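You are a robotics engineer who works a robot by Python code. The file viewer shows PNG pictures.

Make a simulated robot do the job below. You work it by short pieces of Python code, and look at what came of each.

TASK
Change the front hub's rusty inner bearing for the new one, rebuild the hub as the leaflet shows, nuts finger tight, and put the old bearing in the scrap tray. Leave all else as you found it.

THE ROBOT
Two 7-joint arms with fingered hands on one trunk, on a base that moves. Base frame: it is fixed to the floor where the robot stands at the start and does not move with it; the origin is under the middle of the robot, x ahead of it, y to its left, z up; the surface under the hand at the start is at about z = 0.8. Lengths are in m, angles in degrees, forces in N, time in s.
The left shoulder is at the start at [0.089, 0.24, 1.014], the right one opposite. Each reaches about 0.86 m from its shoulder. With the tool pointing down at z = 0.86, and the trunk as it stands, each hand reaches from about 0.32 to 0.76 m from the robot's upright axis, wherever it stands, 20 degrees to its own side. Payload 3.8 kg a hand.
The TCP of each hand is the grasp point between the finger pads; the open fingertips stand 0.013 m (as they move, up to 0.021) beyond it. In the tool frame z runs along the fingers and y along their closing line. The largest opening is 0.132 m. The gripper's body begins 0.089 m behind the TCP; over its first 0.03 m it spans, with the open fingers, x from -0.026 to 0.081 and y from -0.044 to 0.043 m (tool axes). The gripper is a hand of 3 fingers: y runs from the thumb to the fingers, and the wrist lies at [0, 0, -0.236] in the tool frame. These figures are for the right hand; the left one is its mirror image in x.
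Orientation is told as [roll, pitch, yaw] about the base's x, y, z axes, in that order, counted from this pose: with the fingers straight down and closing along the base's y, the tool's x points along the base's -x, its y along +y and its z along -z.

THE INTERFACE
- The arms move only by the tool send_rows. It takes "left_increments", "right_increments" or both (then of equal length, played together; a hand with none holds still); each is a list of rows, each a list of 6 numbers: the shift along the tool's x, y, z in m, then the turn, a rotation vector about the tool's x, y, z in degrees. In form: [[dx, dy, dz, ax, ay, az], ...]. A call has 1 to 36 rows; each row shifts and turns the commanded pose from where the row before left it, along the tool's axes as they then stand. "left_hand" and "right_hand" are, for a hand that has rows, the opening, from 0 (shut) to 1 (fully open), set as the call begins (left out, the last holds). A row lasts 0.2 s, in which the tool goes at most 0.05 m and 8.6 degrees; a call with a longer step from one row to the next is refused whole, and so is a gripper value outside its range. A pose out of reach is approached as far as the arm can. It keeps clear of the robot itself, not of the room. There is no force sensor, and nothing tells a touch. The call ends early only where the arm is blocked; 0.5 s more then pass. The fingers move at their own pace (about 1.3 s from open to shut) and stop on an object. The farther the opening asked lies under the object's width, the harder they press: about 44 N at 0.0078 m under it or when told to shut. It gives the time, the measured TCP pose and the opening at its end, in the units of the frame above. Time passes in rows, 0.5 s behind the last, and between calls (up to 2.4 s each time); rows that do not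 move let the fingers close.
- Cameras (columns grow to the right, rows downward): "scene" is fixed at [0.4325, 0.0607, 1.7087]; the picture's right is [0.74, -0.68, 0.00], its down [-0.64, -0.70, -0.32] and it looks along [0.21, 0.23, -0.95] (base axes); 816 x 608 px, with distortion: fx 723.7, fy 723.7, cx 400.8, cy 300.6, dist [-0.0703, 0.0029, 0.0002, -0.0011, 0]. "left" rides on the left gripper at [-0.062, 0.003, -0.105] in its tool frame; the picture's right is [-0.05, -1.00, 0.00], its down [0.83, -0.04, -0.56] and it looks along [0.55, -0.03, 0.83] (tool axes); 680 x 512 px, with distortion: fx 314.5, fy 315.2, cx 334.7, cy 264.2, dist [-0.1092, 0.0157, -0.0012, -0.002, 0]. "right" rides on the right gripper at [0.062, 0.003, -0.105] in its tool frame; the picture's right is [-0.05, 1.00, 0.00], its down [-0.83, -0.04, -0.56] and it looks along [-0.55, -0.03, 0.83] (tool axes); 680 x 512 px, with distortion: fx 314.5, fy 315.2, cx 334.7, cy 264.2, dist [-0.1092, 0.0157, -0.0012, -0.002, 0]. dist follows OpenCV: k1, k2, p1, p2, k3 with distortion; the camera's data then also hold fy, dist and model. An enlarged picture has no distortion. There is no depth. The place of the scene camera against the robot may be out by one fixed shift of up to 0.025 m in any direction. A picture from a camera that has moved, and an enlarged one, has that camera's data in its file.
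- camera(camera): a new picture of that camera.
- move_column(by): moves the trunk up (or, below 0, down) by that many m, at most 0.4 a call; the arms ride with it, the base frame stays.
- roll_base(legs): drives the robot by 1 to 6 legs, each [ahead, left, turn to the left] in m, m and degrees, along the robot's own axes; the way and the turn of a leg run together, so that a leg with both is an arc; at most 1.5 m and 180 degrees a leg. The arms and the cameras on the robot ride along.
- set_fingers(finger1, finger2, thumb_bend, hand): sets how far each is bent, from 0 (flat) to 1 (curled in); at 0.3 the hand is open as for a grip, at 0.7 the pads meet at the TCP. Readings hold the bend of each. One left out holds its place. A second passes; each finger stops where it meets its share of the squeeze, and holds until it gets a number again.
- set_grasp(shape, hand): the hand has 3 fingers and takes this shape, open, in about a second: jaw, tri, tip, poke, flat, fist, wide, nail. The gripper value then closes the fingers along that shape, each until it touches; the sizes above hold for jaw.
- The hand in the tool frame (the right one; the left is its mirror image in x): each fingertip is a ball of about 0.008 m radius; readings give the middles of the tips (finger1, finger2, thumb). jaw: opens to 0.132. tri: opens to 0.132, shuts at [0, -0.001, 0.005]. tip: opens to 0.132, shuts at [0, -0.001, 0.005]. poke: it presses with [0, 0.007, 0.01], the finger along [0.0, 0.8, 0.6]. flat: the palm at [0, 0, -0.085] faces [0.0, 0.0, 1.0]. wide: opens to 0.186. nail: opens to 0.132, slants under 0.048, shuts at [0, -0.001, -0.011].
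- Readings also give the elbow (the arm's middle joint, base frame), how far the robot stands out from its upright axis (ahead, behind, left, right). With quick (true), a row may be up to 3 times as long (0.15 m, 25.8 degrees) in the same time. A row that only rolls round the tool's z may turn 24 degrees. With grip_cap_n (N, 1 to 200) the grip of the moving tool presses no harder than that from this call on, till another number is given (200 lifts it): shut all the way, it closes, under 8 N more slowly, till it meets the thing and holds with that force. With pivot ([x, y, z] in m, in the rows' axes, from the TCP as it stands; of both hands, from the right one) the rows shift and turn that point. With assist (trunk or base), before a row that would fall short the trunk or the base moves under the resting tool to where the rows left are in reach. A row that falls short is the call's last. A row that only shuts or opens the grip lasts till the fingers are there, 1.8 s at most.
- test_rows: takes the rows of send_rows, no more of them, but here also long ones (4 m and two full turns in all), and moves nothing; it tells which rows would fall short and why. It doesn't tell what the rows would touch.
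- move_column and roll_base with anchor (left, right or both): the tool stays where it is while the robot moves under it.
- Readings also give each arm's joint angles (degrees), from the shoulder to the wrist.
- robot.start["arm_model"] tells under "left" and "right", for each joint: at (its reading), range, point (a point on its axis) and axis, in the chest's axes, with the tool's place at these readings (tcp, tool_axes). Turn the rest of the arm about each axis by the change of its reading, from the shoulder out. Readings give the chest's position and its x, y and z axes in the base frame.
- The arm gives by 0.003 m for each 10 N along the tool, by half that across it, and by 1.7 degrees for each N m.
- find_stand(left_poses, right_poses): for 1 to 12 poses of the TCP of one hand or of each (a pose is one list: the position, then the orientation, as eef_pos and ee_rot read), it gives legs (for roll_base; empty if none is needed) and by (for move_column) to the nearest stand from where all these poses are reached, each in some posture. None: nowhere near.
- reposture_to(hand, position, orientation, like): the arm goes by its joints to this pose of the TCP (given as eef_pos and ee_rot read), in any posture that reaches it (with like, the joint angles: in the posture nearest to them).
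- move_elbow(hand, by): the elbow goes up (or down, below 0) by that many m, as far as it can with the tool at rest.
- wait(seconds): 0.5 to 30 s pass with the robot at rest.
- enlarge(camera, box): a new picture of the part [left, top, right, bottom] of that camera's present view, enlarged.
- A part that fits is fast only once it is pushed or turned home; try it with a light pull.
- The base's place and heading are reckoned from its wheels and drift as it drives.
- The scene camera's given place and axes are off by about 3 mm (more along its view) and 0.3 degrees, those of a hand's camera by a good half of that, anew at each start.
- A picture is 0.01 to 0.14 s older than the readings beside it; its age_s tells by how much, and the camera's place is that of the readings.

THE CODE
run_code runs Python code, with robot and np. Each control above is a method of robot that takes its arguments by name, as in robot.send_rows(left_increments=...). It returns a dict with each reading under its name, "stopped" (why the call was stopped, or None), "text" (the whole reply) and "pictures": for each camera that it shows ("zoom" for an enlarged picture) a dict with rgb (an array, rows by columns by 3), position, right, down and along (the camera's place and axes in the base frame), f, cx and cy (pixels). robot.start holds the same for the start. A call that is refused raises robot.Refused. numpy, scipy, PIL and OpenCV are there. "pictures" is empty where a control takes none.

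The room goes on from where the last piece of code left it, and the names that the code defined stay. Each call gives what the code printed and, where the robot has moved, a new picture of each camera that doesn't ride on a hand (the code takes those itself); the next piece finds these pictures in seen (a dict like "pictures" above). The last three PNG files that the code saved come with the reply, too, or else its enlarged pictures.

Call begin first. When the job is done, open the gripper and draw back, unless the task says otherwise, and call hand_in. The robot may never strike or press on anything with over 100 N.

Request:
begin()

```text
The code runs in /workdir/runs/start0.
time_s: 0.0
left_eef_pos: [0.3414, 0.5125, 1.0665]
left_ee_rot: [0.1, 0.0, 0.0]
left_grip_width: 0.1316
left_shape: jaw
left_bend: [0.3, 0.3, 0.3]
left_fingertips: [[-0.0123, 0.074, 0.0055], [0.0123, 0.0739, 0.0054], [-0.0005, -0.0746, 0.0042]]
left_joint angles: [61.4, 145.8, -32.0, 92.8, -42.8, 95.7, -97.0]
left_elbow: [0.0501, 0.4577, 1.2531]
right_eef_pos: [0.4395, 0.0176, 0.9428]
right_ee_rot: [-0.1, 0.0, -0.1]
right_grip_width: 0.1323
right_shape: jaw
right_bend: [0.3, 0.3, 0.3]
right_fingertips: [[0.0111, 0.0743, 0.0054], [-0.0119, 0.0744, 0.0044], [0.0, -0.0752, 0.0043]]
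right_joint angles: [118.9, 33.8, -49.3, 98.8, 95.5, -115.2, 2.5]
right_elbow: [0.4213, -0.2503, 1.0519]
trunk travel left (down, up): [-0.325, 0.157]
robot x, y, heading: [-0.0048, 0.0006, -0.0]
stands out: [0.498, 0.283, 0.596, 0.318]
chest position: [0.0501, 0.0002, 1.0236]
chest axes: [[0.8578, 0.0, -0.514], [0.0, 1.0, 0.0], [0.514, 0.0, 0.8578]]
at 0 s; pictures: scene
```

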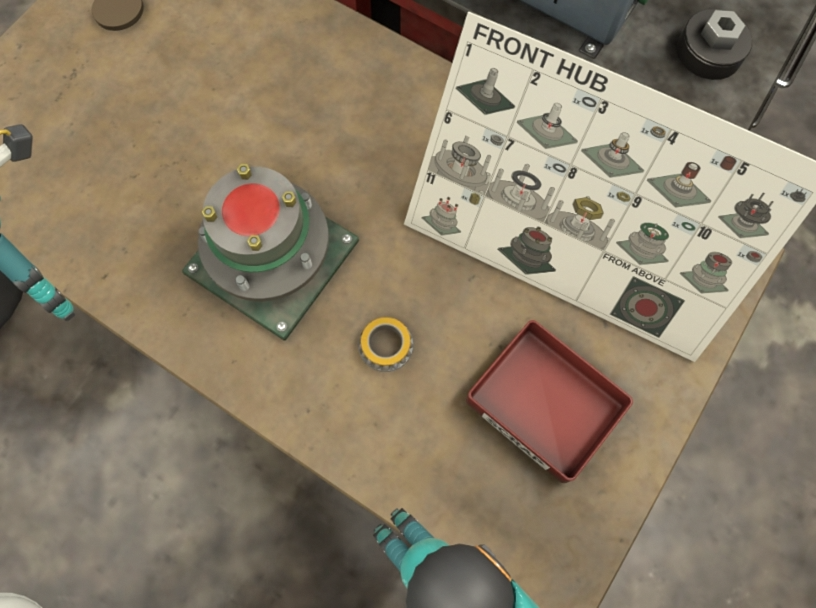

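```python
import numpy as np, cv2
from PIL import Image
print(robot.start.keys())
print(robot.start['arm_model'])
def sv(p,name): Image.fromarray(p['rgb']).save(name)
r=robot.enlarge(camera='scene',box=[400,0,816,370]); sv(r['pictures']['zoom'],'a.png')
print({k:v for k,v in r['pictures']['zoom'].items() if k!='rgb'}, r['pictures']['zoom']['rgb'].shape)
r=robot.enlarge(camera='scene',box=[170,140,430,390]); sv(r['pictures']['zoom'],'b.png')
print({k:v for k,v in robot.start['pictures']['scene'].items() if k!='rgb'})
```

```text
dict_keys(['stopped', 'text', 'time_s', 'left_eef_pos', 'left_ee_rot', 'left_grip_width', 'left_shape', 'left_bend', 'left_fingertips', 'left_joint angles', 'left_elbow', 'right_eef_pos', 'right_ee_rot', 'right_grip_width', 'right_shape', 'right_bend', 'right_fingertips', 'right_joint angles', 'right_elbow', 'trunk travel left (down, up)', 'robot x, y, heading', 'stands out', 'chest position', 'chest axes', 'pictures', 'arm_model'])
{'left': {'at': [61.39, 145.77, -32.0, 92.8, -42.81, 95.74, -97.03], 'range': [[-66.0, 170.0], [-23.0, 147.0], [-147.0, 147.0], [2.0, 144.0], [-164.0, 164.0], [-115.0, 115.0], [-172.0, 172.0]], 'point': [[0.02, 0.1739, 0.0], [0.0379, 0.2398, 0.0102], [-0.015, 0.3035, 0.0601], [-0.1158, 0.4566, 0.1949], [-0.0551, 0.4879, 0.2676], [0.1059, 0.5126, 0.3877], [0.1341, 0.5126, 0.3405]], 'axis': [[0.0, -0.9553, -0.2955], [0.4788, -0.2594, 0.8387], [0.5475, -0.6585, -0.5163], [0.3282, 0.7366, -0.5914], [-0.7956, -0.122, -0.5935], [-0.1053, 0.9925, -0.0629], [-0.5141, -0.0002, 0.8577]], 'slides': [False, False, False, False, False, False, False], 'tcp': [0.2274, 0.5127, 0.185], 'tool_axes': [[-0.8577, -0.0002, -0.5141], [-0.0003, 1.0, 0.0], [0.5141, 0.0002, -0.8577]]}, 'right': {'at': [118.89, 33.79, -49.33, 98.84, 95.49, -115.17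, 2.54], 'range': [[-66.0, 170.0], [-23.0, 147.0], [-147.0, 147.0], [2.0, 144.0], [-164.0, 164.0], [-115.0, 115.0], [-172.0, 172.0]], 'point': [[0.02, -0.1739, 0.0], [0.0379, -0.234, 0.0289], [0.119, -0.2471, 0.0799], [0.3047, -0.2514, 0.2115], [0.3046, -0.1652, 0.2616], [0.2534, 0.0178, 0.3312], [0.2817, 0.0178, 0.2841]], 'axis': [[0.0, -0.9553, 0.2955], [0.4831, -0.2587, -0.8364], [0.839, -0.1361, 0.5268], [-0.5295, -0.4269, 0.733], [-0.2526, 0.9043, 0.3442], [0.8568, 0.0437, 0.5139], [0.5144, -0.0002, -0.8576]], 'slides': [False, False, False, False, False, False, False], 'tcp': [0.375, 0.0177, 0.1286], 'tool_axes': [[-0.8576, 0.0006, -0.5144], [0.0006, 1.0, 0.0001], [0.5144, -0.0002, -0.8576]]}}
{'position': array([0.4325, 0.0607, 1.7087]), 'right': array([ 0.7367, -0.6762,  0.    ]), 'down': array([-0.6412, -0.6986, -0.3174]), 'along': array([ 0.2146,  0.2338, -0.9483]), 'f': 1141.5, 'cx': 131.7, 'cy': 493.2, 'age_s': 0.111} (606, 816, 3)
{'position': array([0.4325, 0.0607, 1.7087]), 'right': array([ 0.7367, -0.6762,  0.    ]), 'down': array([-0.6412, -0.6986, -0.3174]), 'along': array([ 0.2146,  0.2338, -0.9483]), 'f': 723.7, 'cx': 400.8, 'cy': 300.6, 'fy': 723.7, 'dist': array([-0.0703,  0.0029,  0.0002, -0.0011,  0.    ]), 'model': 'radial', 'age_s': 0.111}
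at 0 s; pictures: a.png, b.png
```

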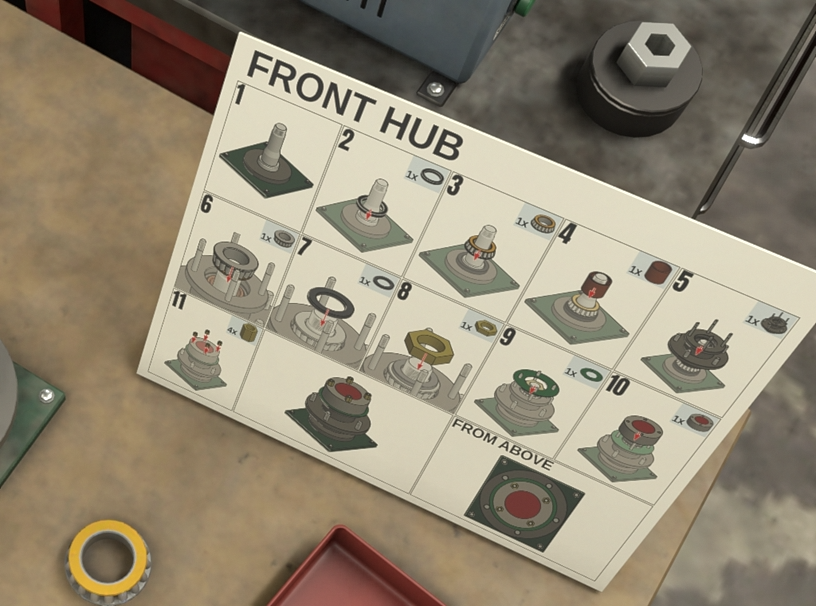

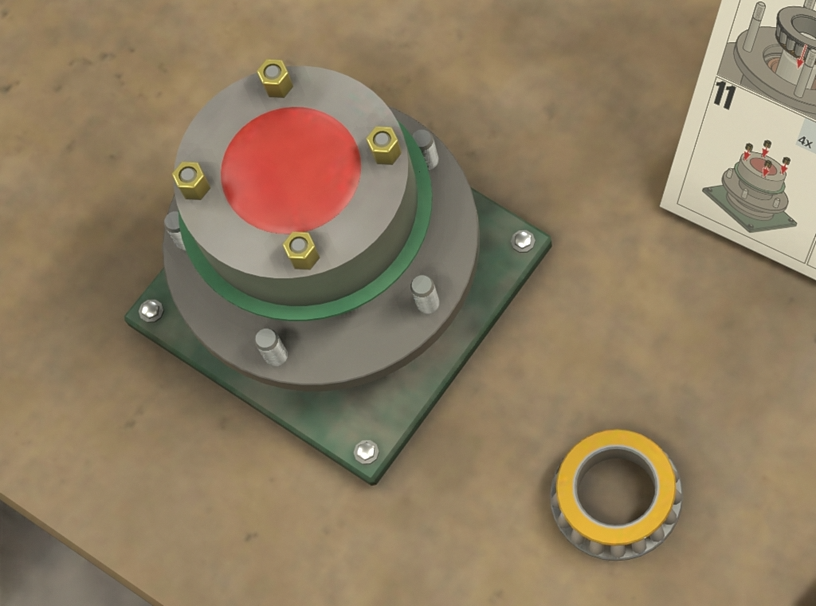

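```python
r=robot.enlarge(camera='scene',box=[420,30,610,172]); sv(r['pictures']['zoom'],'a.png')
r=robot.enlarge(camera='scene',box=[570,90,816,270]); sv(r['pictures']['zoom'],'b.png')
r=robot.enlarge(camera='scene',box=[410,110,620,270]); sv(r['pictures']['zoom'],'c.png')
```

```text
at 0 s; pictures: a.png, b.png, c.png
```

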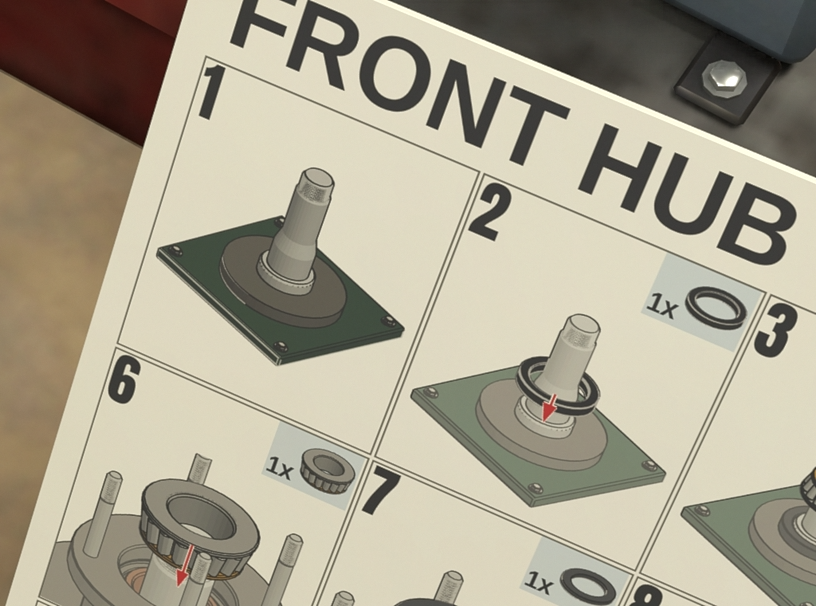

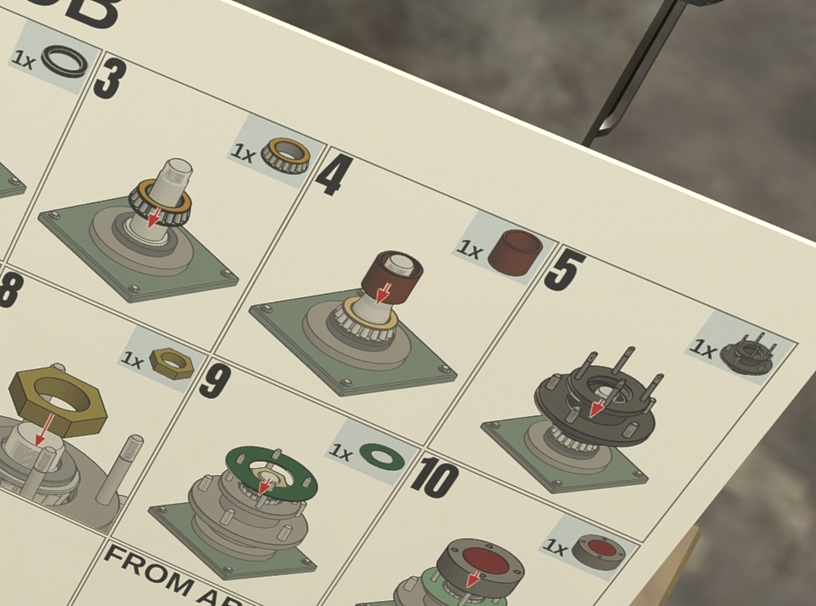

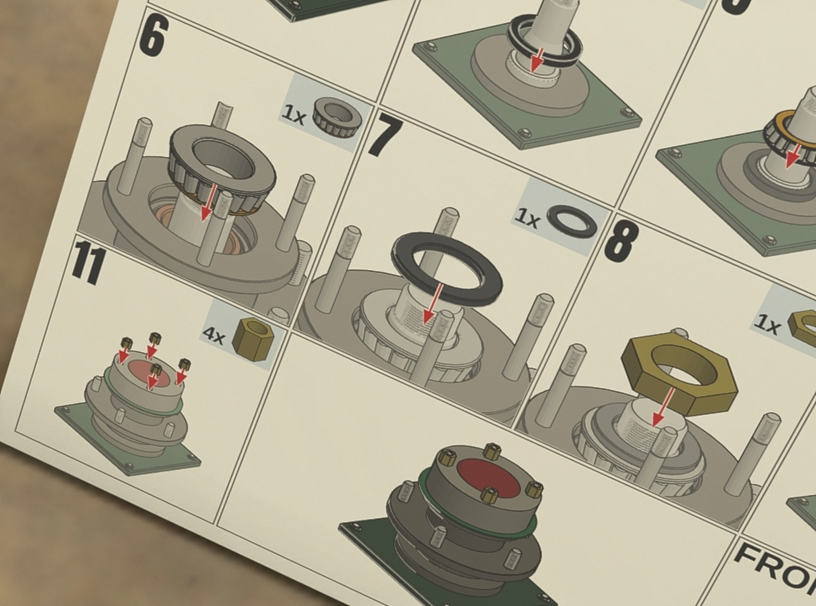

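```python
from scipy.spatial.transform import Rotation as Rot
np.set_printoptions(precision=4,suppress=True,linewidth=150)
R0=np.diag([-1.,1,-1])
def Rof(rpy): return Rot.from_euler('xyz',rpy,degrees=True).as_matrix()@R0
def rpyof(R): return Rot.from_matrix(R@R0).as_euler('xyz',degrees=True)
def Kof(p): return np.array([[p['f'],0,p['cx']],[0,p.get('fy',p['f']),p['cy']],[0,0,1.]])
def Dof(p): return np.array(p.get('dist',np.zeros(5)),float)
def Cof(p):
    M=np.array([p['right'],p['down'],p['along']]).T
    u,s,vt=np.linalg.svd(M); return u@vt
def ray(p,uv):
    x=cv2.undistortPointsIter(np.array([[uv]],float),Kof(p),Dof(p),None,None,(3,50,1e-9))[0,0]
    d=Cof(p)@np.array([x[0],x[1],1]); return d/np.linalg.norm(d)
def onz(p,uv,z):
    d=ray(p,uv); o=np.array(p['position']); return o+d*(z-o[2])/d[2]
def proj(p,X):
    X=np.atleast_2d(np.array(X,float)); Xc=(X-np.array(p['position']))@Cof(p)
    return cv2.projectPoints(Xc,np.zeros(3),np.zeros(3),Kof(p),Dof(p))[0][:,0]
def tri(obs):
    A=np.zeros((3,3));b=np.zeros(3)
    for p,uv in obs:
        d=ray(p,uv);M=np.eye(3)-np.outer(d,d);A+=M;b+=M@np.array(p['position'])
    X=np.linalg.solve(A,b)
    return X,[float(np.linalg.norm(np.cross(X-np.array(p['position']),ray(p,uv)))) for p,uv in obs]
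S0=robot.start['pictures']['scene']
for n,uv in dict(plate1=(184,270),plate2=(287,337),plate3=(358,237),bear=(386,345),tray1=(470,400),tray2=(531,322),tray3=(632,400),tray4=(569,479),leaf1=(405,223),leaf2=(694,360),edge1=(75,310),edge2=(385,520),edge3=(600,605),edge4=(780,255),edge5=(340,0),edge6=(0,35),disc=(117,12)).items():
    print(n,onz(S0,uv,0.8))
for z in (0.9,0.92,0.94): print(z,onz(S0,(250,208),z))
r=robot.camera(camera='right'); sv(r['pictures']['right'],'a.png')
r=robot.camera(camera='left'); sv(r['pictures']['left'],'b.png')
print(r['text'])
```

```text
plate1 [0.4519 0.5149 0.8   ]
plate2 [0.495  0.3482 0.8   ]
plate3 [0.657  0.3917 0.8   ]
bear [0.5829 0.253  0.8   ]
tray1 [0.6129 0.1274 0.8   ]
tray2 [0.7442 0.1471 0.8   ]
tray3 [ 0.7653 -0.0136  0.8   ]
tray4 [ 0.6342 -0.0264  0.8   ]
leaf1 [0.7185 0.3637 0.8   ]
leaf2 [ 0.865  -0.0344  0.8   ]
edge1 [0.3086 0.5693 0.8   ]
edge2 [0.435  0.0915 0.8   ]
edge3 [ 0.5554 -0.1534  0.8   ]
edge4 [ 1.0697 -0.021   0.8   ]
edge5 [0.9031 0.7134 0.8   ]
edge6 [0.4729 1.0317 0.8   ]
disc [0.6334 0.9369 0.8   ]
0.9 [0.5599 0.475  0.9   ]
0.92 [0.5567 0.4648 0.92  ]
0.94 [0.5536 0.4545 0.94  ]
taken
at 0 s; pictures: a.png, b.png
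```

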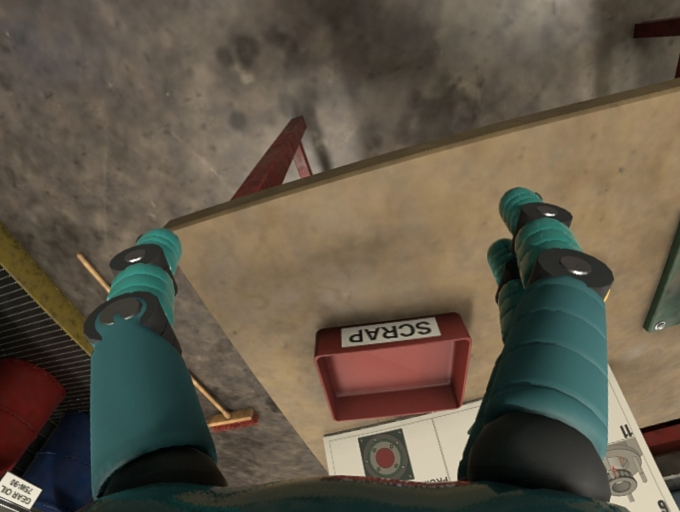

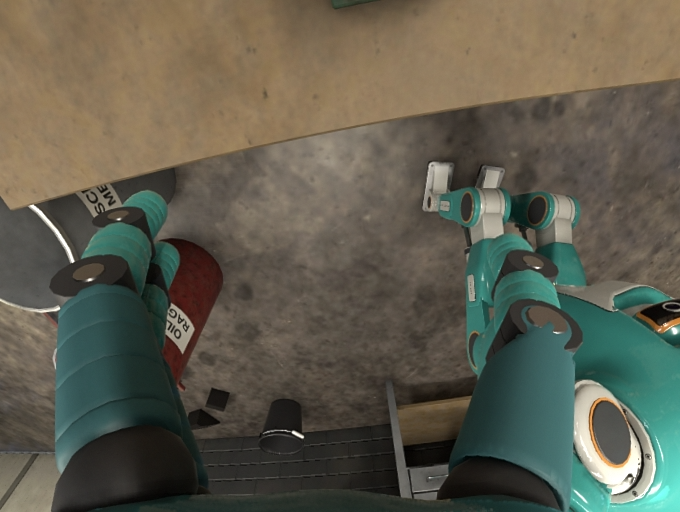

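```python
ST={'r':robot.start}
def upd(r):
    if 'left_eef_pos' in r: ST['r']=r
    if r.get('stopped'): print('STOPPED:',r['stopped'])
    return r
def pose(h):
    r=ST['r']; return np.array(r[h+'_eef_pos']),Rof(r[h+'_ee_rot'])
def st(h=None):
    r=ST['r']
    for k in ([h] if h else ['left','right']):
        print(k,np.array(r[k+'_eef_pos']),r[k+'_ee_rot'],'w',r[k+'_grip_width'],'q',r[k+'_joint angles'],'t',r['time_s'])
r=upd(robot.move_column(by=0.15)); print(r['text'])
```

```text
time_s: 2.4
left_eef_pos: [0.3437, 0.5124, 1.2163]
left_ee_rot: [0.0, 0.1, 0.0]
left_grip_width: 0.1316
left_shape: jaw
left_bend: [0.3, 0.3, 0.3]
left_fingertips: [[-0.0123, 0.074, 0.0055], [0.0123, 0.0739, 0.0054], [-0.0005, -0.0746, 0.0042]]
left_joint angles: [9.9, 127.2, 9.1, 81.3, -53.8, 102.6, -88.7]
left_elbow: [0.0546, 0.495, 1.3729]
right_eef_pos: [0.4403, 0.0184, 1.0909]
right_ee_rot: [-0.1, 0.1, 0.1]
right_grip_width: 0.1323
right_shape: jaw
right_bend: [0.3, 0.3, 0.3]
right_fingertips: [[0.0111, 0.0743, 0.0054], [-0.0119, 0.0744, 0.0044], [0.0, -0.0752, 0.0043]]
right_joint angles: [98.4, 26.4, -50.1, 84.9, 89.3, -113.1, -11.4]
right_elbow: [0.3547, -0.2448, 1.2125]
trunk travel left (down, up): [-0.475, 0.007]
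robot x, y, heading: [-0.0046, 0.0006, -0.0]
stands out: [0.484, 0.28, 0.596, 0.317]
chest position: [-0.0083, 0.0004, 1.177]
chest axes: [[0.9865, -0.0002, -0.1638], [0.0001, 1.0, -0.0004], [0.1638, 0.0003, 0.9865]]
at 2 s; pictures: scene
```

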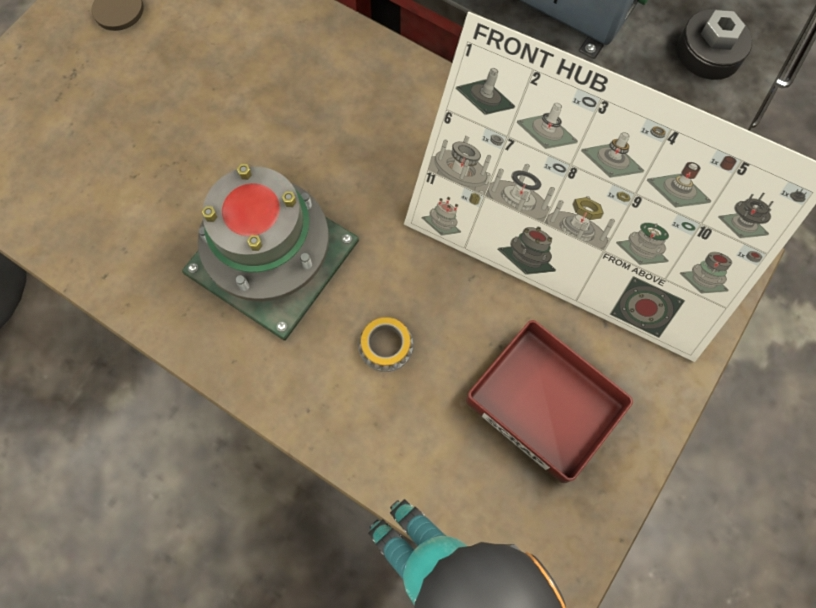

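```python
from scipy.optimize import least_squares
AM=robot.start['arm_model']
def fk_chest(h,q):
    m=AM[h]; R=np.eye(3); t=np.zeros(3); pts=[]
    for i in range(7):
        a=np.array(m['axis'][i]);a/=np.linalg.norm(a); p=np.array(m['point'][i])
        pts.append(R@p+t)
        Ri=Rot.from_rotvec(a*np.radians(q[i]-m['at'][i])).as_matrix()
        t=R@(p-Ri@p)+t; R=R@Ri
    return R@np.array(m['tcp'])+t, R@np.array(m['tool_axes']).T, np.array(pts)
def chest():
    r=ST['r']; return np.array(r['chest position']),np.array(r['chest axes']).T
def fk(h,q,ch=None):
    c,C=ch or chest(); p,R,pts=fk_chest(h,q); return C@p+c,C@R,pts@C.T+c
for h in('left','right'):
    p,R,pts=fk(h,ST['r'][h+'_joint angles']); print(p,rpyof(R),pts[3])
def ik(h,p,R,q0,ch=None,w=0.002):
    rg=np.array(AM[h]['range']); q0=np.clip(q0,rg[:,0]+1,rg[:,1]-1); mid=rg.mean(1); half=(rg[:,1]-rg[:,0])/2
    def f(q):
        pp,RR,_=fk(h,q,ch)
        return np.r_[(pp-p)*10,Rot.from_matrix(RR@R.T).as_rotvec(),w*((q-mid)/half)**3*5]
    s=least_squares(f,q0,bounds=(rg[:,0],rg[:,1]),x_scale=50)
    return s.x,np.linalg.norm(s.fun[:6])
for (x,y) in [(0.5,0.0),(0.5,0.1),(0.5,0.2),(0.5,0.35),(0.5,0.5),(0.6,0.3),(0.4,0.3),(0.5,-0.1)]:
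    for z in (0.8,0.95,1.08):
        q,e=ik('left',np.array([x,y,z]),Rof([0,0,0]),np.array([60,60,0,70,-50,90,-60.]))
        print(x,y,z,q.round(0),round(e,4))
```

```text
[0.3438 0.513  1.216 ] [-0.123   0.0952 -0.0679] [0.0569 0.4962 1.3708]
[0.4406 0.0183 1.0907] [-0.1504  0.0698  0.0906] [ 0.3581 -0.2441  1.2114]
0.5 0.0 0.8 [ 91.  23. -92.  69. -89.  69. -25.] 0.0
0.5 0.0 0.95 [108.  31. -93.  77. -74.  76. -25.] 0.0
0.5 0.0 1.08 [122.  34. -94.  73. -61.  85. -30.] 0.0
0.5 0.1 0.8 [ 87.  39. -91.  81. -92.  68. -28.] 0.0
0.5 0.1 0.95 [105.  46. -92.  89. -77.  75. -29.] 0.0
0.5 0.1 1.08 [119.  49. -94.  84. -64.  84. -34.] 0.0
0.5 0.2 0.8 [ 82.  52. -89.  87. -93.  67. -37.] 0.0
0.5 0.2 0.95 [100.  60. -91.  94. -79.  76. -38.] 0.0
0.5 0.2 1.08 [117.  63. -94.  90. -66.  86. -42.] 0.0
0.5 0.35 0.8 [ 74.  67. -83.  83. -90.  66. -57.] 0.0
0.5 0.35 0.95 [ 93.  76. -88.  91. -79.  77. -57.] 0.0
0.5 0.35 1.08 [112.  78. -94.  86. -69.  89. -61.] 0.0
0.5 0.5 0.8 [ 67.  72. -79.  65. -82.  66. -84.] 0.0
0.5 0.5 0.95 [ 86.  83. -85.  73. -76.  79. -83.] 0.0
0.5 0.5 1.08 [107.  84. -95.  67. -71.  92. -86.] 0.0001
0.6 0.3 0.8 [ 81.  45. -85.  49. -83.  70. -70.] 0.0
0.6 0.3 0.95 [ 97.  54. -91.  59. -74.  80. -67.] 0.0
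0.6 0.3 1.08 [112.  55. -98.  53. -66.  91. -71.] 0.0001
0.4 0.3 0.8 [  69.   74.  -82.  111. -101.   66.  -35.] 0.0
0.4 0.3 0.95 [ 91.  85. -84. 118. -83.  76. -38.] 0.0
0.4 0.3 1.08 [112.  88. -88. 114. -69.  89. -42.] 0.0
0.5 -0.1 0.8 [ 94.   4. -91.  45. -86.  72. -30.] 0.0001
0.5 -0.1 0.95 [111.  13. -92.  57. -71.  78. -26.] 0.0
0.5 -0.1 1.08 [124.  15. -93.  51. -59.  88. -32.] 0.0001
at 2 s; pictures: none, as the robot has not moved
```

```python
r=upd(robot.roll_base(legs=[[0,0,14.8],[0.0,0.19,0],[0.13,0,0]])); print(r['text'])
r=robot.camera(camera='right'); sv(r['pictures']['right'],'a.png')
r=robot.camera(camera='left'); sv(r['pictures']['left'],'b.png')
```

```text
time_s: 7.1
left_eef_pos: [0.2748, 0.8012, 1.2183]
left_ee_rot: [-0.1, 0.0, 14.8]
left_grip_width: 0.1316
left_shape: jaw
left_bend: [0.3, 0.3, 0.3]
left_fingertips: [[-0.0123, 0.074, 0.0055], [0.0123, 0.0739, 0.0054], [-0.0005, -0.0746, 0.0042]]
left_joint angles: [10.2, 127.1, 8.9, 81.4, -53.9, 102.7, -88.6]
left_elbow: [0.0036, 0.7126, 1.3717]
right_eef_pos: [0.4958, 0.3478, 1.0931]
right_ee_rot: [0.1, -0.1, 14.7]
right_grip_width: 0.1323
right_shape: jaw
right_bend: [0.3, 0.3, 0.3]
right_fingertips: [[0.0111, 0.0743, 0.0054], [-0.0119, 0.0744, 0.0044], [0.0, -0.0752, 0.0043]]
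right_joint angles: [98.5, 26.5, -50.0, 85.0, 89.4, -113.1, -11.2]
right_elbow: [0.4837, 0.0728, 1.2133]
trunk travel left (down, up): [-0.473, 0.008]
robot x, y, heading: [0.074, 0.2196, 14.8]
stands out: [0.481, 0.28, 0.596, 0.318]
chest position: [0.0663, 0.2161, 1.1768]
chest axes: [[0.9543, 0.2514, -0.1614], [-0.2547, 0.967, 0.0], [0.1561, 0.0411, 0.9869]]
at 7 s; pictures: scene, a.png, b.png
```

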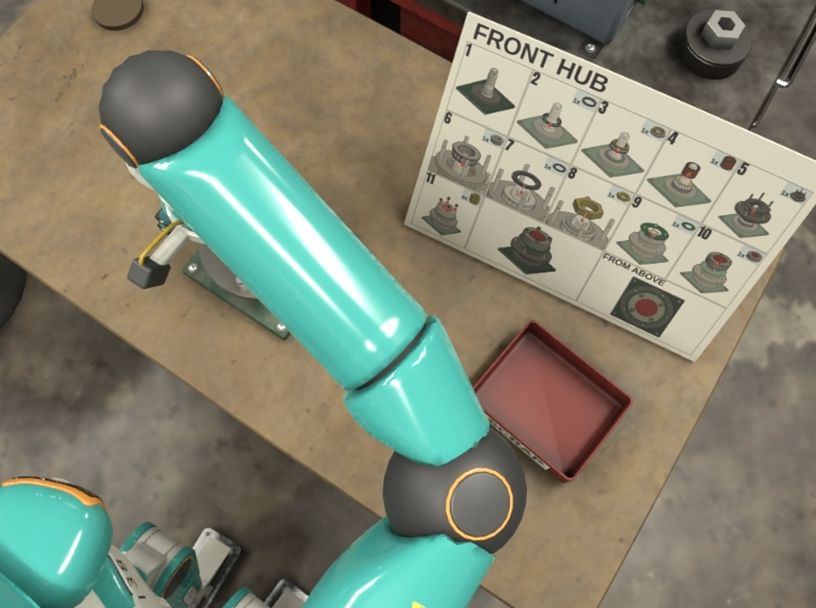

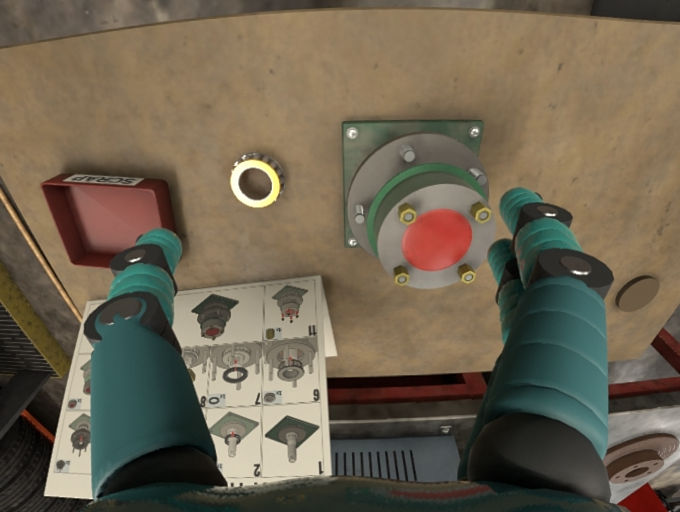

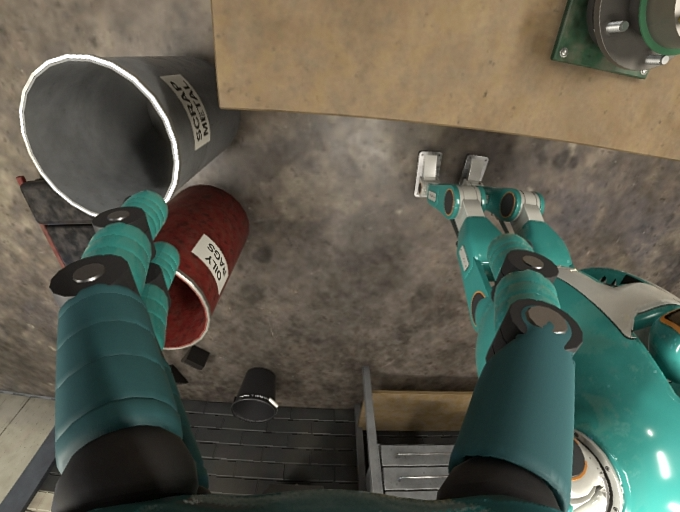

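```python
YAW=14.8
N=np.array([np.cos(np.radians(YAW)),np.sin(np.radians(YAW)),0]); T=np.array([-N[1],N[0],0]); Z=np.array([0,0,1.])
def nt(n,t,z): return n*N+t*T+z*Z
def tont(p): return np.array([p@N,p@T,p[2]])
def rows_between(p0,Ra,p1,Rb,step=0.04,astep=8.0,nmin=1):
    rv=Rot.from_matrix(Ra.T@Rb).as_rotvec(); ang=np.degrees(np.linalg.norm(rv))
    n=int(max(nmin,np.ceil(np.linalg.norm(p1-p0)/step),np.ceil(ang/astep)))
    rows=[];R=Ra.copy(); dp=(p1-p0)/n
    for i in range(n):
        rows.append([float(v) for v in np.r_[R.T@dp,np.degrees(rv)/n]]); R=R@Rot.from_rotvec(rv/n).as_matrix()
    return rows
def send(h,rows,g=None,**kw):
    for i in range(0,len(rows),36):
        a={h+'_increments':[[float(v) for v in x] for x in rows[i:i+36]]}
        if g is not None: a[h+'_hand']=float(g)
        r=upd(robot.send_rows(**a,**kw))
        if r.get('stopped'): break
    return r
def go(h,p=None,R=None,step=0.04,astep=8.0,g=None,**kw):
    p0,Ra=pose(h); p=p0 if p is None else np.array(p,float); R=Ra if R is None else R
    return send(h,rows_between(p0,Ra,p,R,step,astep),g,**kw)
def rel(h,d,step=0.04,g=None,**kw):
    p0,Ra=pose(h); return send(h,rows_between(p0,Ra,p0+np.array(d,float),Ra,step),g,**kw)
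def down(yaw): return Rof([0,0,yaw])
def cam(c,name=None):
    p=robot.camera(camera=c)['pictures'][c]
    if name: sv(p,name)
    return p
def zoom(c,box,name=None):
    p=robot.enlarge(camera=c,box=[int(v) for v in box])['pictures']['zoom']
    if name: sv(p,name)
    return p
def zoomat(c,X,half,name=None,p=None):
    p=p or cam(c); u,v=proj(p,X)[0]; H,W=p['rgb'].shape[:2]; hw=half*W/H
    u=np.clip(u,hw,W-hw); v=np.clip(v,half,H-half)
    return zoom(c,[u-hw,v-half,u+hw,v+half],name)
P={}
P['r1']=zoom('right',[310,110,550,300],'a.png'); P['r1f']=cam('right')
r=go('right',nt(0.52,-0.08,1.09),down(YAW)); print(r['text'])
r=go('left',nt(0.56,0.33,1.08),down(YAW+180-200)); st()
cam('left','b.png')
```

```text
time_s: 9.1
left_eef_pos: [0.2772, 0.8009, 1.2165]
left_ee_rot: [-0.1, 0.0, 14.8]
left_grip_width: 0.1316
left_shape: jaw
left_bend: [0.3, 0.3, 0.3]
left_fingertips: [[-0.0123, 0.074, 0.0055], [0.0123, 0.0739, 0.0054], [-0.0005, -0.0746, 0.0042]]
left_joint angles: [9.9, 127.2, 9.0, 81.3, -53.8, 102.6, -88.6]
left_elbow: [0.0036, 0.7126, 1.3717]
right_eef_pos: [0.5256, 0.0554, 1.0906]
right_ee_rot: [0.2, -0.1, 14.7]
right_grip_width: 0.1323
right_shape: jaw
right_bend: [0.3, 0.3, 0.3]
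right_fingertips: [[0.0111, 0.0743, 0.0054], [-0.0119, 0.0744, 0.0044], [0.0, -0.0752, 0.0043]]
right_joint angles: [90.4, 81.8, -56.7, 114.7, 107.9, -100.6, -33.5]
right_elbow: [0.4043, -0.2111, 1.2617]
right joints allow a turn about the tool's z of: [210.0, -140.0]
trunk travel left (down, up): [-0.473, 0.008]
robot x, y, heading: [0.0742, 0.2196, 14.8]
stands out: [0.441, 0.28, 0.596, 0.567]
chest position: [0.0671, 0.2156, 1.177]
chest axes: [[0.9544, 0.2515, -0.1607], [-0.2548, 0.967, 0.0001], [0.1554, 0.0409, 0.987]]
left [0.4265 0.5193 1.1038] [0.2, -0.1, -1.5] w 0.1316 q [-56.6, 146.7, 85.0, 98.8, -62.2, 87.8, -53.4] t 11.8
right [0.5248 0.0542 1.0912] [0.1, -0.1, 14.7] w 0.1323 q [90.8, 81.9, -57.2, 114.8, 108.0, -100.5, -33.4] t 11.8
at 12 s; pictures: scene, a.png, b.png
```

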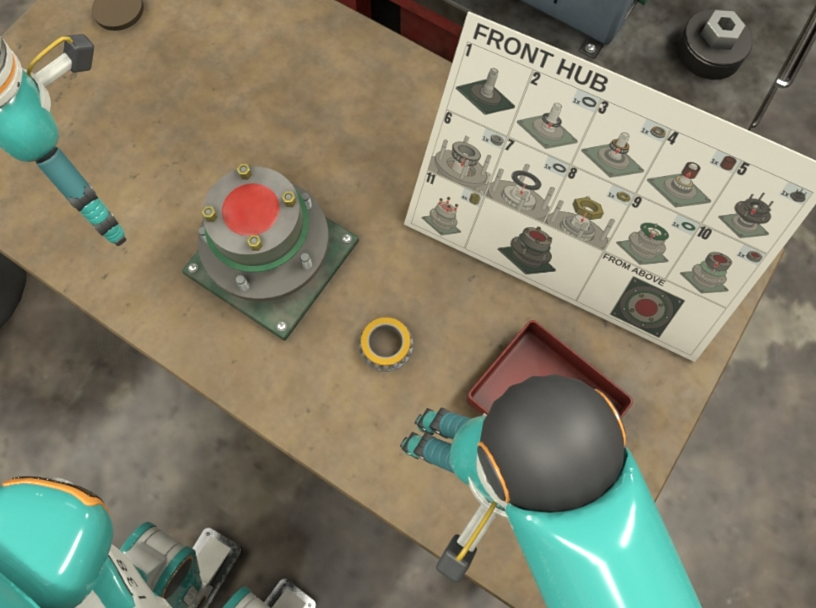

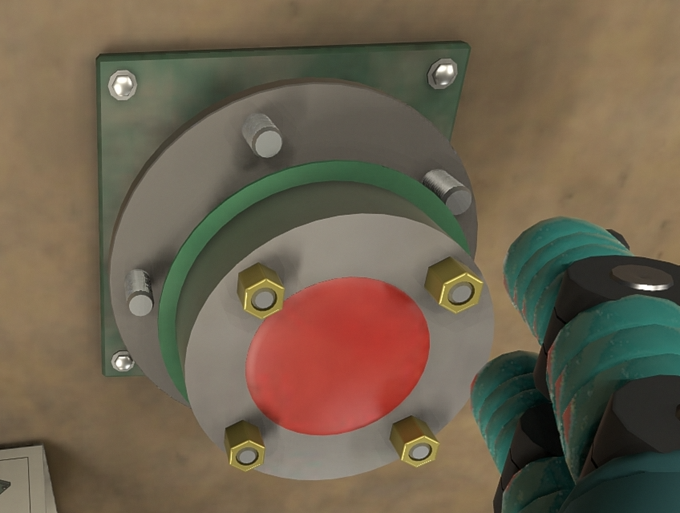

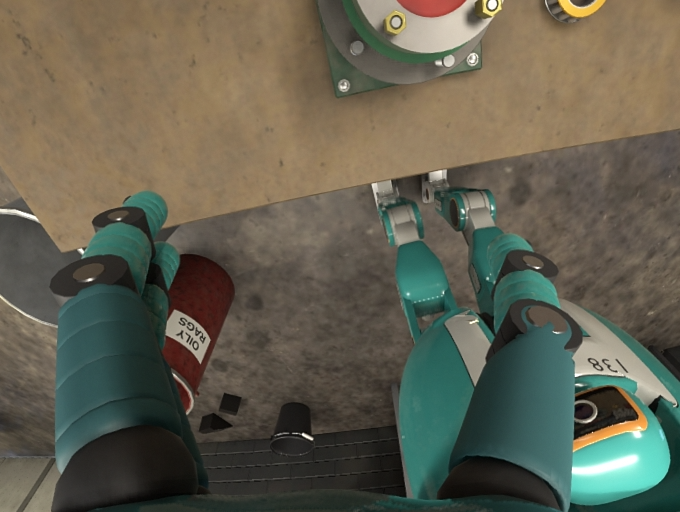

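```python
print(r['text'][:300]); print(r['text'][-700:])
pt=nt(0.55,0.40,1.12)
q,e=ik('left',pt,down(YAW),np.array([115,60,-94,90,-66,86,-42.])); print(q,e)
try:
    r=upd(robot.reposture_to(hand='left',position=list(map(float,pt)),orientation=[0,0,YAW],like=list(map(float,q)))); print(r['text'])
except robot.Refused as ex: print(ex)
```

```text
time_s: 11.8
left_eef_pos: [0.4265, 0.5193, 1.1038]
left_ee_rot: [0.2, -0.1, -1.5]
left_grip_width: 0.1316
left_shape: jaw
left_bend: [0.3, 0.3, 0.3]
left_fingertips: [[-0.0123, 0.074, 0.0055], [0.0123, 0.0739, 0.0054], [-0.0005, -0.0746, 0.0042]]
left_joint angles: [-56.6, 146.7, 85.0, 98.8, -62.2,
t by 0.032 m and 2.0 degrees)
right_eef_pos: [0.5248, 0.0542, 1.0912]
right_ee_rot: [0.1, -0.1, 14.7]
right_grip_width: 0.1323
right_shape: jaw
right_bend: [0.3, 0.3, 0.3]
right_fingertips: [[0.0111, 0.0743, 0.0054], [-0.0119, 0.0744, 0.0044], [0.0, -0.0752, 0.0043]]
right_joint angles: [90.8, 81.9, -57.2, 114.8, 108.0, -100.5, -33.4]
right_elbow: [0.4069, -0.2124, 1.2649]
left joints allow a turn about the tool's z of: [120.0, -220.0]
trunk travel left (down, up): [-0.473, 0.008]
robot x, y, heading: [0.0742, 0.2196, 14.8]
stands out: [0.502, 0.28, 0.499, 0.567]
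chest position: [0.067, 0.2156, 1.1769]
chest axes: [[0.9544, 0.2514, -0.1609], [-0.2547, 0.967, 0.0001], [0.1557, 0.0409, 0.987]]
[121.7834  73.1802 -91.1837 106.3916 -62.7363  89.2554 -33.8326] 3.689123571408117e-05
time_s: 19.2
left_eef_pos: [0.4292, 0.5269, 1.1199]
left_ee_rot: [-0.1, 0.2, 14.9]
left_grip_width: 0.1316
left_shape: jaw
left_bend: [0.3, 0.3, 0.3]
left_fingertips: [[-0.0123, 0.074, 0.0055], [0.0123, 0.0739, 0.0054], [-0.0005, -0.0746, 0.0042]]
left_joint angles: [122.7, 73.1, -92.8, 106.2, -62.1, 88.5, -34.3]
left_elbow: [0.188, 0.7044, 1.3497]
right_eef_pos: [0.5245, 0.0542, 1.0913]
right_ee_rot: [0.1, -0.1, 14.7]
right_grip_width: 0.1323
right_shape: jaw
right_bend: [0.3, 0.3, 0.3]
right_fingertips: [[0.0111, 0.0743, 0.0054], [-0.0119, 0.0744, 0.0044], [0.0, -0.0752, 0.0043]]
right_joint angles: [90.7, 81.8, -57.3, 114.7, 108.0, -100.5, -33.4]
right_elbow: [0.4069, -0.2124, 1.2649]
trunk travel left (down, up): [-0.473, 0.008]
robot x, y, heading: [0.0742, 0.2196, 14.8]
stands out: [0.507, 0.28, 0.515, 0.566]
chest position: [0.0664, 0.2159, 1.178]
chest axes: [[0.9548, 0.2515, -0.1585], [-0.2547, 0.967, -0.0001], [0.1533, 0.0405, 0.9874]]
at 19 s; pictures: scene
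```

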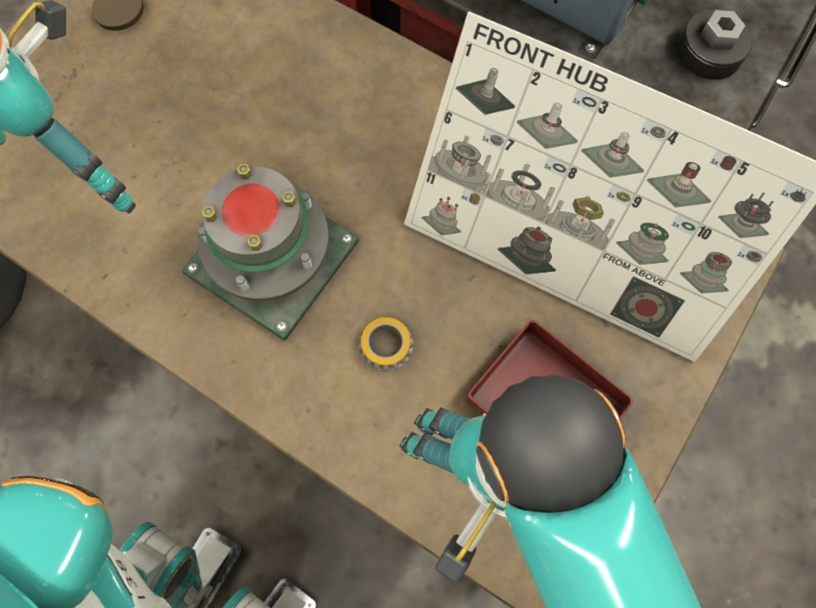

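```python
def upd(r):
    if 'left_eef_pos' in r: ST['r']=r
    if r.get('stopped'): print('STOPPED:',r['stopped'])
    for l in r['text'].split('\n'):
        if 'short' in l or 'block' in l: print('!!',l)
    return r
def yawof(h):
    # continuous yaw, unwrapped by joint 7
    r=ST['r']; y=r[h+'_ee_rot'][2]; q7=r[h+'_joint angles'][6]
    ref=q7+55 if h=='left' else None
    if h=='left': return y+360*np.round((ref-y)/360)
    return y
def turn(h,deg,dz=0.0,astep=24,g=None,**kw):
    n=int(np.ceil(abs(deg)/astep)); return send(h,[[0,0,-dz/n,0,0,-deg/n]]*n,g,**kw)
def toyaw(h,y,**kw):
    d=y-yawof(h)
    if abs(d)>0.2: return turn(h,d,**kw)
def snap(c):
    p=cam(c); p['tcp'],p['R']=pose(c) if c!='scene' else (None,None); return p
HUB=nt(0.651,0.294,0)
go('left',HUB+Z*1.04,down(YAW)); st('left')
CAL=[]
for y in (-100,-20,60,140,200):
    toyaw('left',y); robot.wait(seconds=0.5); r=upd(robot.wait(seconds=0.5)); st('left'); CAL.append(snap('left'))
im=np.vstack([np.hstack([CAL[0]['rgb'],CAL[1]['rgb']]),np.hstack([CAL[2]['rgb'],CAL[3]['rgb']])]); Image.fromarray(im).save('a.png')
```

```text
left [0.5544 0.4502 1.0391] [0.2, 0.0, 14.7] w 0.1316 q [115.9, 46.7, -95.5, 80.7, -66.3, 81.5, -36.3] t 20.7
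left [0.5551 0.4507 1.0394] [0.1, 0.2, -100.2] w 0.1316 q [107.9, 46.3, -83.9, 80.3, -74.2, 87.8, -149.2] t 23.1
left [0.5557 0.4509 1.0406] [0.0, -0.2, -19.9] w 0.1316 q [113.1, 46.7, -91.9, 80.4, -68.8, 83.2, -70.5] t 25.3
left [0.5546 0.4503 1.0401] [0.1, -0.1, 60.1] w 0.1316 q [118.1, 45.9, -100.4, 80.0, -63.0, 78.7, 7.1] t 27.5
left [0.5545 0.4502 1.0401] [-0.2, -0.2, 139.9] w 0.1316 q [125.8, 44.0, -113.0, 80.3, -53.7, 71.9, 83.1] t 29.7
left [0.5554 0.4506 1.0396] [-0.1, 0.3, -160.0] w 0.1316 q [131.0, 41.5, -122.3, 80.1, -45.7, 67.2, 139.0] t 31.7
at 32 s; pictures: scene, a.png
```

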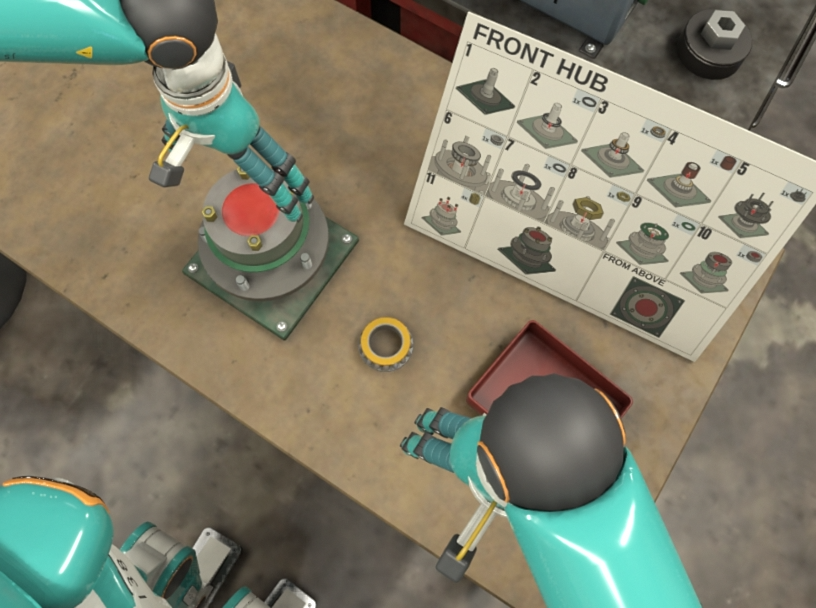

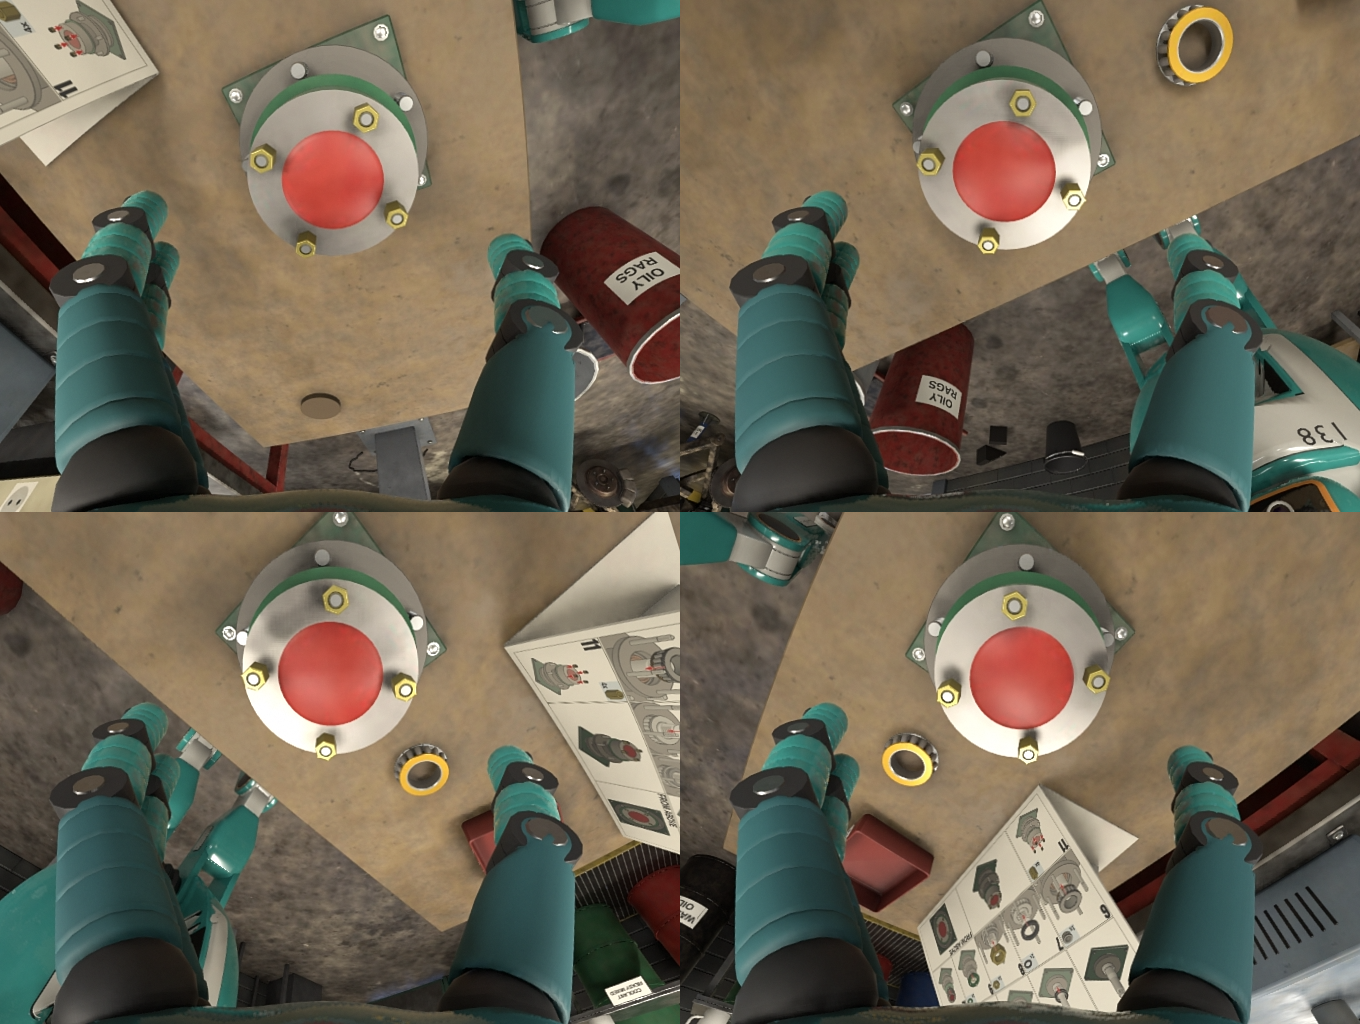

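```python
import pickle
obs={ # view index: name->uv
0:dict(a=(366,119),b=(261,160),c=(305,248),d=(397,218),B1=(381,32),B2=(236,95),W1=(298,70),W2=(406,103)),
}
pts=[[(366,119),(261,160),(305,248),(397,218)],[(343,103),(248,163),(308,245),(394,200)],[(336,88),(253,167),(326,239),(405,178)],[(335,94),(267,184),(348,243),(418,169)]]
for i in range(4):
    print([tont(onz(CAL[i],uv,0.95)).round(4) for uv in pts[i]])
for i,ps in enumerate([[(381,32),(236,95),(422,180)],[(356,18),(226,108),(424,160)],[(341,7),(229,121),(433,136)],[(327,10),(239,142),(442,121)]]):
    print('bolts',[tont(onz(CAL[i],uv,0.812)).round(4) for uv in ps])
for i,ps in enumerate([[(298,70),(406,103)],[(303,58),(406,107)],[(322,45),(242,126),(416,111)],[(346,50),(255,117)]]):
    print('wst',[tont(onz(CAL[i],uv,0.89)).round(4) for uv in ps])
for c in CAL: print(c['R'].T@(c['position']-c['tcp']), c['R'].T@c['along'],c['R'].T@c['right'])
```

```text
[array([0.6224, 0.2703, 0.95  ]), array([0.6901, 0.2686, 0.95  ]), array([0.6914, 0.336 , 0.95  ]), array([0.6234, 0.3377, 0.95  ])]
[array([0.6839, 0.2687, 0.95  ]), array([0.6858, 0.3367, 0.95  ]), array([0.6173, 0.3381, 0.95  ]), array([0.6159, 0.2704, 0.95  ])]
[array([0.6856, 0.3309, 0.95  ]), array([0.6175, 0.3324, 0.95  ]), array([0.6167, 0.2644, 0.95  ]), array([0.684 , 0.2636, 0.95  ])]
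[array([0.6241, 0.3311, 0.95  ]), array([0.622, 0.263, 0.95 ]), array([0.6905, 0.2612, 0.95  ]), array([0.6913, 0.3298, 0.95  ])]
bolts [array([0.5807, 0.2287, 0.812 ]), array([0.7265, 0.2258, 0.812 ]), array([0.5817, 0.3757, 0.812 ])]
bolts [array([0.7248, 0.227 , 0.812 ]), array([0.7281, 0.3731, 0.812 ]), array([0.578 , 0.2288, 0.812 ])]
bolts [array([0.727 , 0.3703, 0.812 ]), array([0.5811, 0.3742, 0.812 ]), array([0.725 , 0.2262, 0.812 ])]
bolts [array([0.5837, 0.3729, 0.812 ]), array([0.5809, 0.2272, 0.812 ]), array([0.7302, 0.3711, 0.812 ])]
wst [array([0.6542, 0.2313, 0.89  ]), array([0.589 , 0.2807, 0.89  ])]
wst [array([0.7183, 0.2792, 0.89  ]), array([0.6512, 0.2317, 0.89  ])]
wst [array([0.6943, 0.355 , 0.89  ]), array([0.6121, 0.3569, 0.89  ]), array([0.7179, 0.2768, 0.89  ])]
wst [array([0.6156, 0.3548, 0.89  ]), array([0.5891, 0.278 , 0.89  ])]
[-0.0617  0.0028 -0.1046] [ 0.5528 -0.0297  0.8328] [-0.0533 -0.9985 -0.0001]
[-0.0606  0.0026 -0.1042] [ 0.5565 -0.0265  0.8304] [-0.0512 -0.9987  0.0024]
[-0.0631  0.0028 -0.1036] [ 0.555  -0.0265  0.8313] [-0.0502 -0.9987  0.0015]
[-0.062   0.0021 -0.1041] [ 0.5564 -0.0293  0.8305] [-0.0521 -0.9986 -0.0003]
[-0.061   0.0028 -0.1055] [ 0.5515 -0.0293  0.8337] [-0.0545 -0.9985  0.0009]
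at 32 s; pictures: none, as the robot has not moved
```

```python
from scipy.ndimage import map_coordinates, gaussian_filter
def circ(c,r,th): return np.array(c)+np.c_[r*np.cos(th),r*np.sin(th),0*th]
def sample(img,uv):
    return np.stack([map_coordinates(img[...,k].astype(float),[uv[...,1],uv[...,0]],order=1,mode='nearest') for k in range(img.shape[2])],-1)
def edgepts(p,c,r,w=0.002,th=None,chan=None,sign=0,n=72,smooth=0.7):
    th=np.linspace(0,2*np.pi,n,endpoint=False) if th is None else th
    rs=np.linspace(r-w,r+w,61); img=gaussian_filter(p['rgb'].astype(float),(smooth,smooth,0))
    if chan is not None: img=(img@np.array(chan,float))[...,None]
    uv=np.stack([proj(p,circ(c,x,th)) for x in rs],1)
    v=sample(img,uv); k=3; g=v[:,2*k:]-v[:,:-2*k]
    g=np.linalg.norm(g,axis=2) if sign==0 else sign*g[...,0]
    g=gaussian_filter(g,(0,2)); i=g.argmax(1)
    ok=(i>0)&(i<g.shape[1]-1)
    return uv[np.arange(len(th)),i+k][ok],g.max(1)[ok]
def onzs(p,uvs,z):
    x=cv2.undistortPointsIter(np.array(uvs,float).reshape(-1,1,2),Kof(p),Dof(p),None,None,(3,50,1e-9))[:,0]
    d=np.c_[x,np.ones(len(x))]@Cof(p).T; o=np.array(p['position']); return o+d*((z-o[2])/d[:,2])[:,None]
def fitc(X,r=None,fs=0.0002):
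    c0=X[:,:2].mean(0); r0=np.linalg.norm(X[:,:2]-c0,axis=1).mean()
    if r is None:
        s=least_squares(lambda a:np.linalg.norm(X[:,:2]-a[:2],axis=1)-a[2],np.r_[c0,r0],loss='cauchy',f_scale=fs,x_scale=1e-3); return s.x[:2],s.x[2],np.median(abs(s.fun))
    s=least_squares(lambda a:np.linalg.norm(X[:,:2]-a[:2],axis=1)-r,c0,loss='cauchy',f_scale=fs,x_scale=1e-3); return s.x[:2],r,np.median(abs(s.fun))
def findc(p,c,r,w=0.002,it=2,fix=False,**kw):
    c=np.array(c,float)
    for _ in range(it):
        uv,g=edgepts(p,c,r,w,**kw); xy,rr,e=fitc(onzs(p,uv,c[2]),r if fix else None); c[:2]=xy; r=rr; w=max(w*0.6,0.0007)
    return c,r,e
NUT0=[nt(0.6198,0.2667,0.937),nt(0.6875,0.2655,0.937),nt(0.6885,0.3335,0.937),nt(0.6207,0.3345,0.937)]
X,e=tri([(CAL[0],pts[0][0]),(CAL[1],pts[1][3]),(CAL[2],pts[2][2]),(CAL[3],pts[3][1])]); print(tont(X),e)
zz=X[2]
OBS=[]
for i,p in enumerate(CAL):
    for k in range(4):
        c=NUT0[k].copy(); c[2]=zz
        c,r,e=findc(p,c,0.0045,w=0.002,it=3,chan=[0.5,0.5,-1],sign=1)
        OBS.append((i,k,proj(p,c)[0])); print(i,k,tont(c),round(r,4),round(e,5))
```

```text
[0.622  0.2689 0.9631] [0.0011595061843360996, 0.0009073306514143395, 0.0005246852560305624, 0.0007417741619774742]
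0 0 [0.62   0.2655 0.9631] 0.0054 0.0002
0 1 [0.6861 0.2668 0.9631] 0.0039 0.00011
0 2 [0.6872 0.3298 0.9631] 0.0038 0.00011
0 3 [0.6208 0.3349 0.9631] 0.0055 0.00017
1 0 [0.6215 0.2679 0.9631] 0.0047 0.0001
1 1 [0.6881 0.2654 0.9631] 0.0059 0.00024
1 2 [0.6865 0.332  0.9631] 0.0039 9e-05
1 3 [0.6231 0.3333 0.9631] 0.0037 0.00014
2 0 [0.6216 0.2697 0.9631] 0.0032 8e-05
2 1 [0.6876 0.2652 0.9631] 0.0054 0.00038
2 2 [0.688  0.3351 0.9631] 0.0053 0.00014
2 3 [0.6217 0.3333 0.9631] 0.0043 0.00023
3 0 [0.6216 0.2682 0.9631] 0.0037 0.00013
3 1 [0.6863 0.2659 0.9631] 0.0045 0.00024
3 2 [0.6883 0.3339 0.9631] 0.0054 0.0003
3 3 [0.6215 0.3362 0.9631] 0.0053 0.00013
4 0 [0.6226 0.2678 0.9631] 0.0039 0.00012
4 1 [0.6857 0.2666 0.9631] 0.0038 0.00011
4 2 [0.6869 0.3299 0.9631] 0.0039 0.00012
4 3 [0.6205 0.3359 0.9631] 0.0054 0.00018
at 32 s; pictures: none, as the robot has not moved
```

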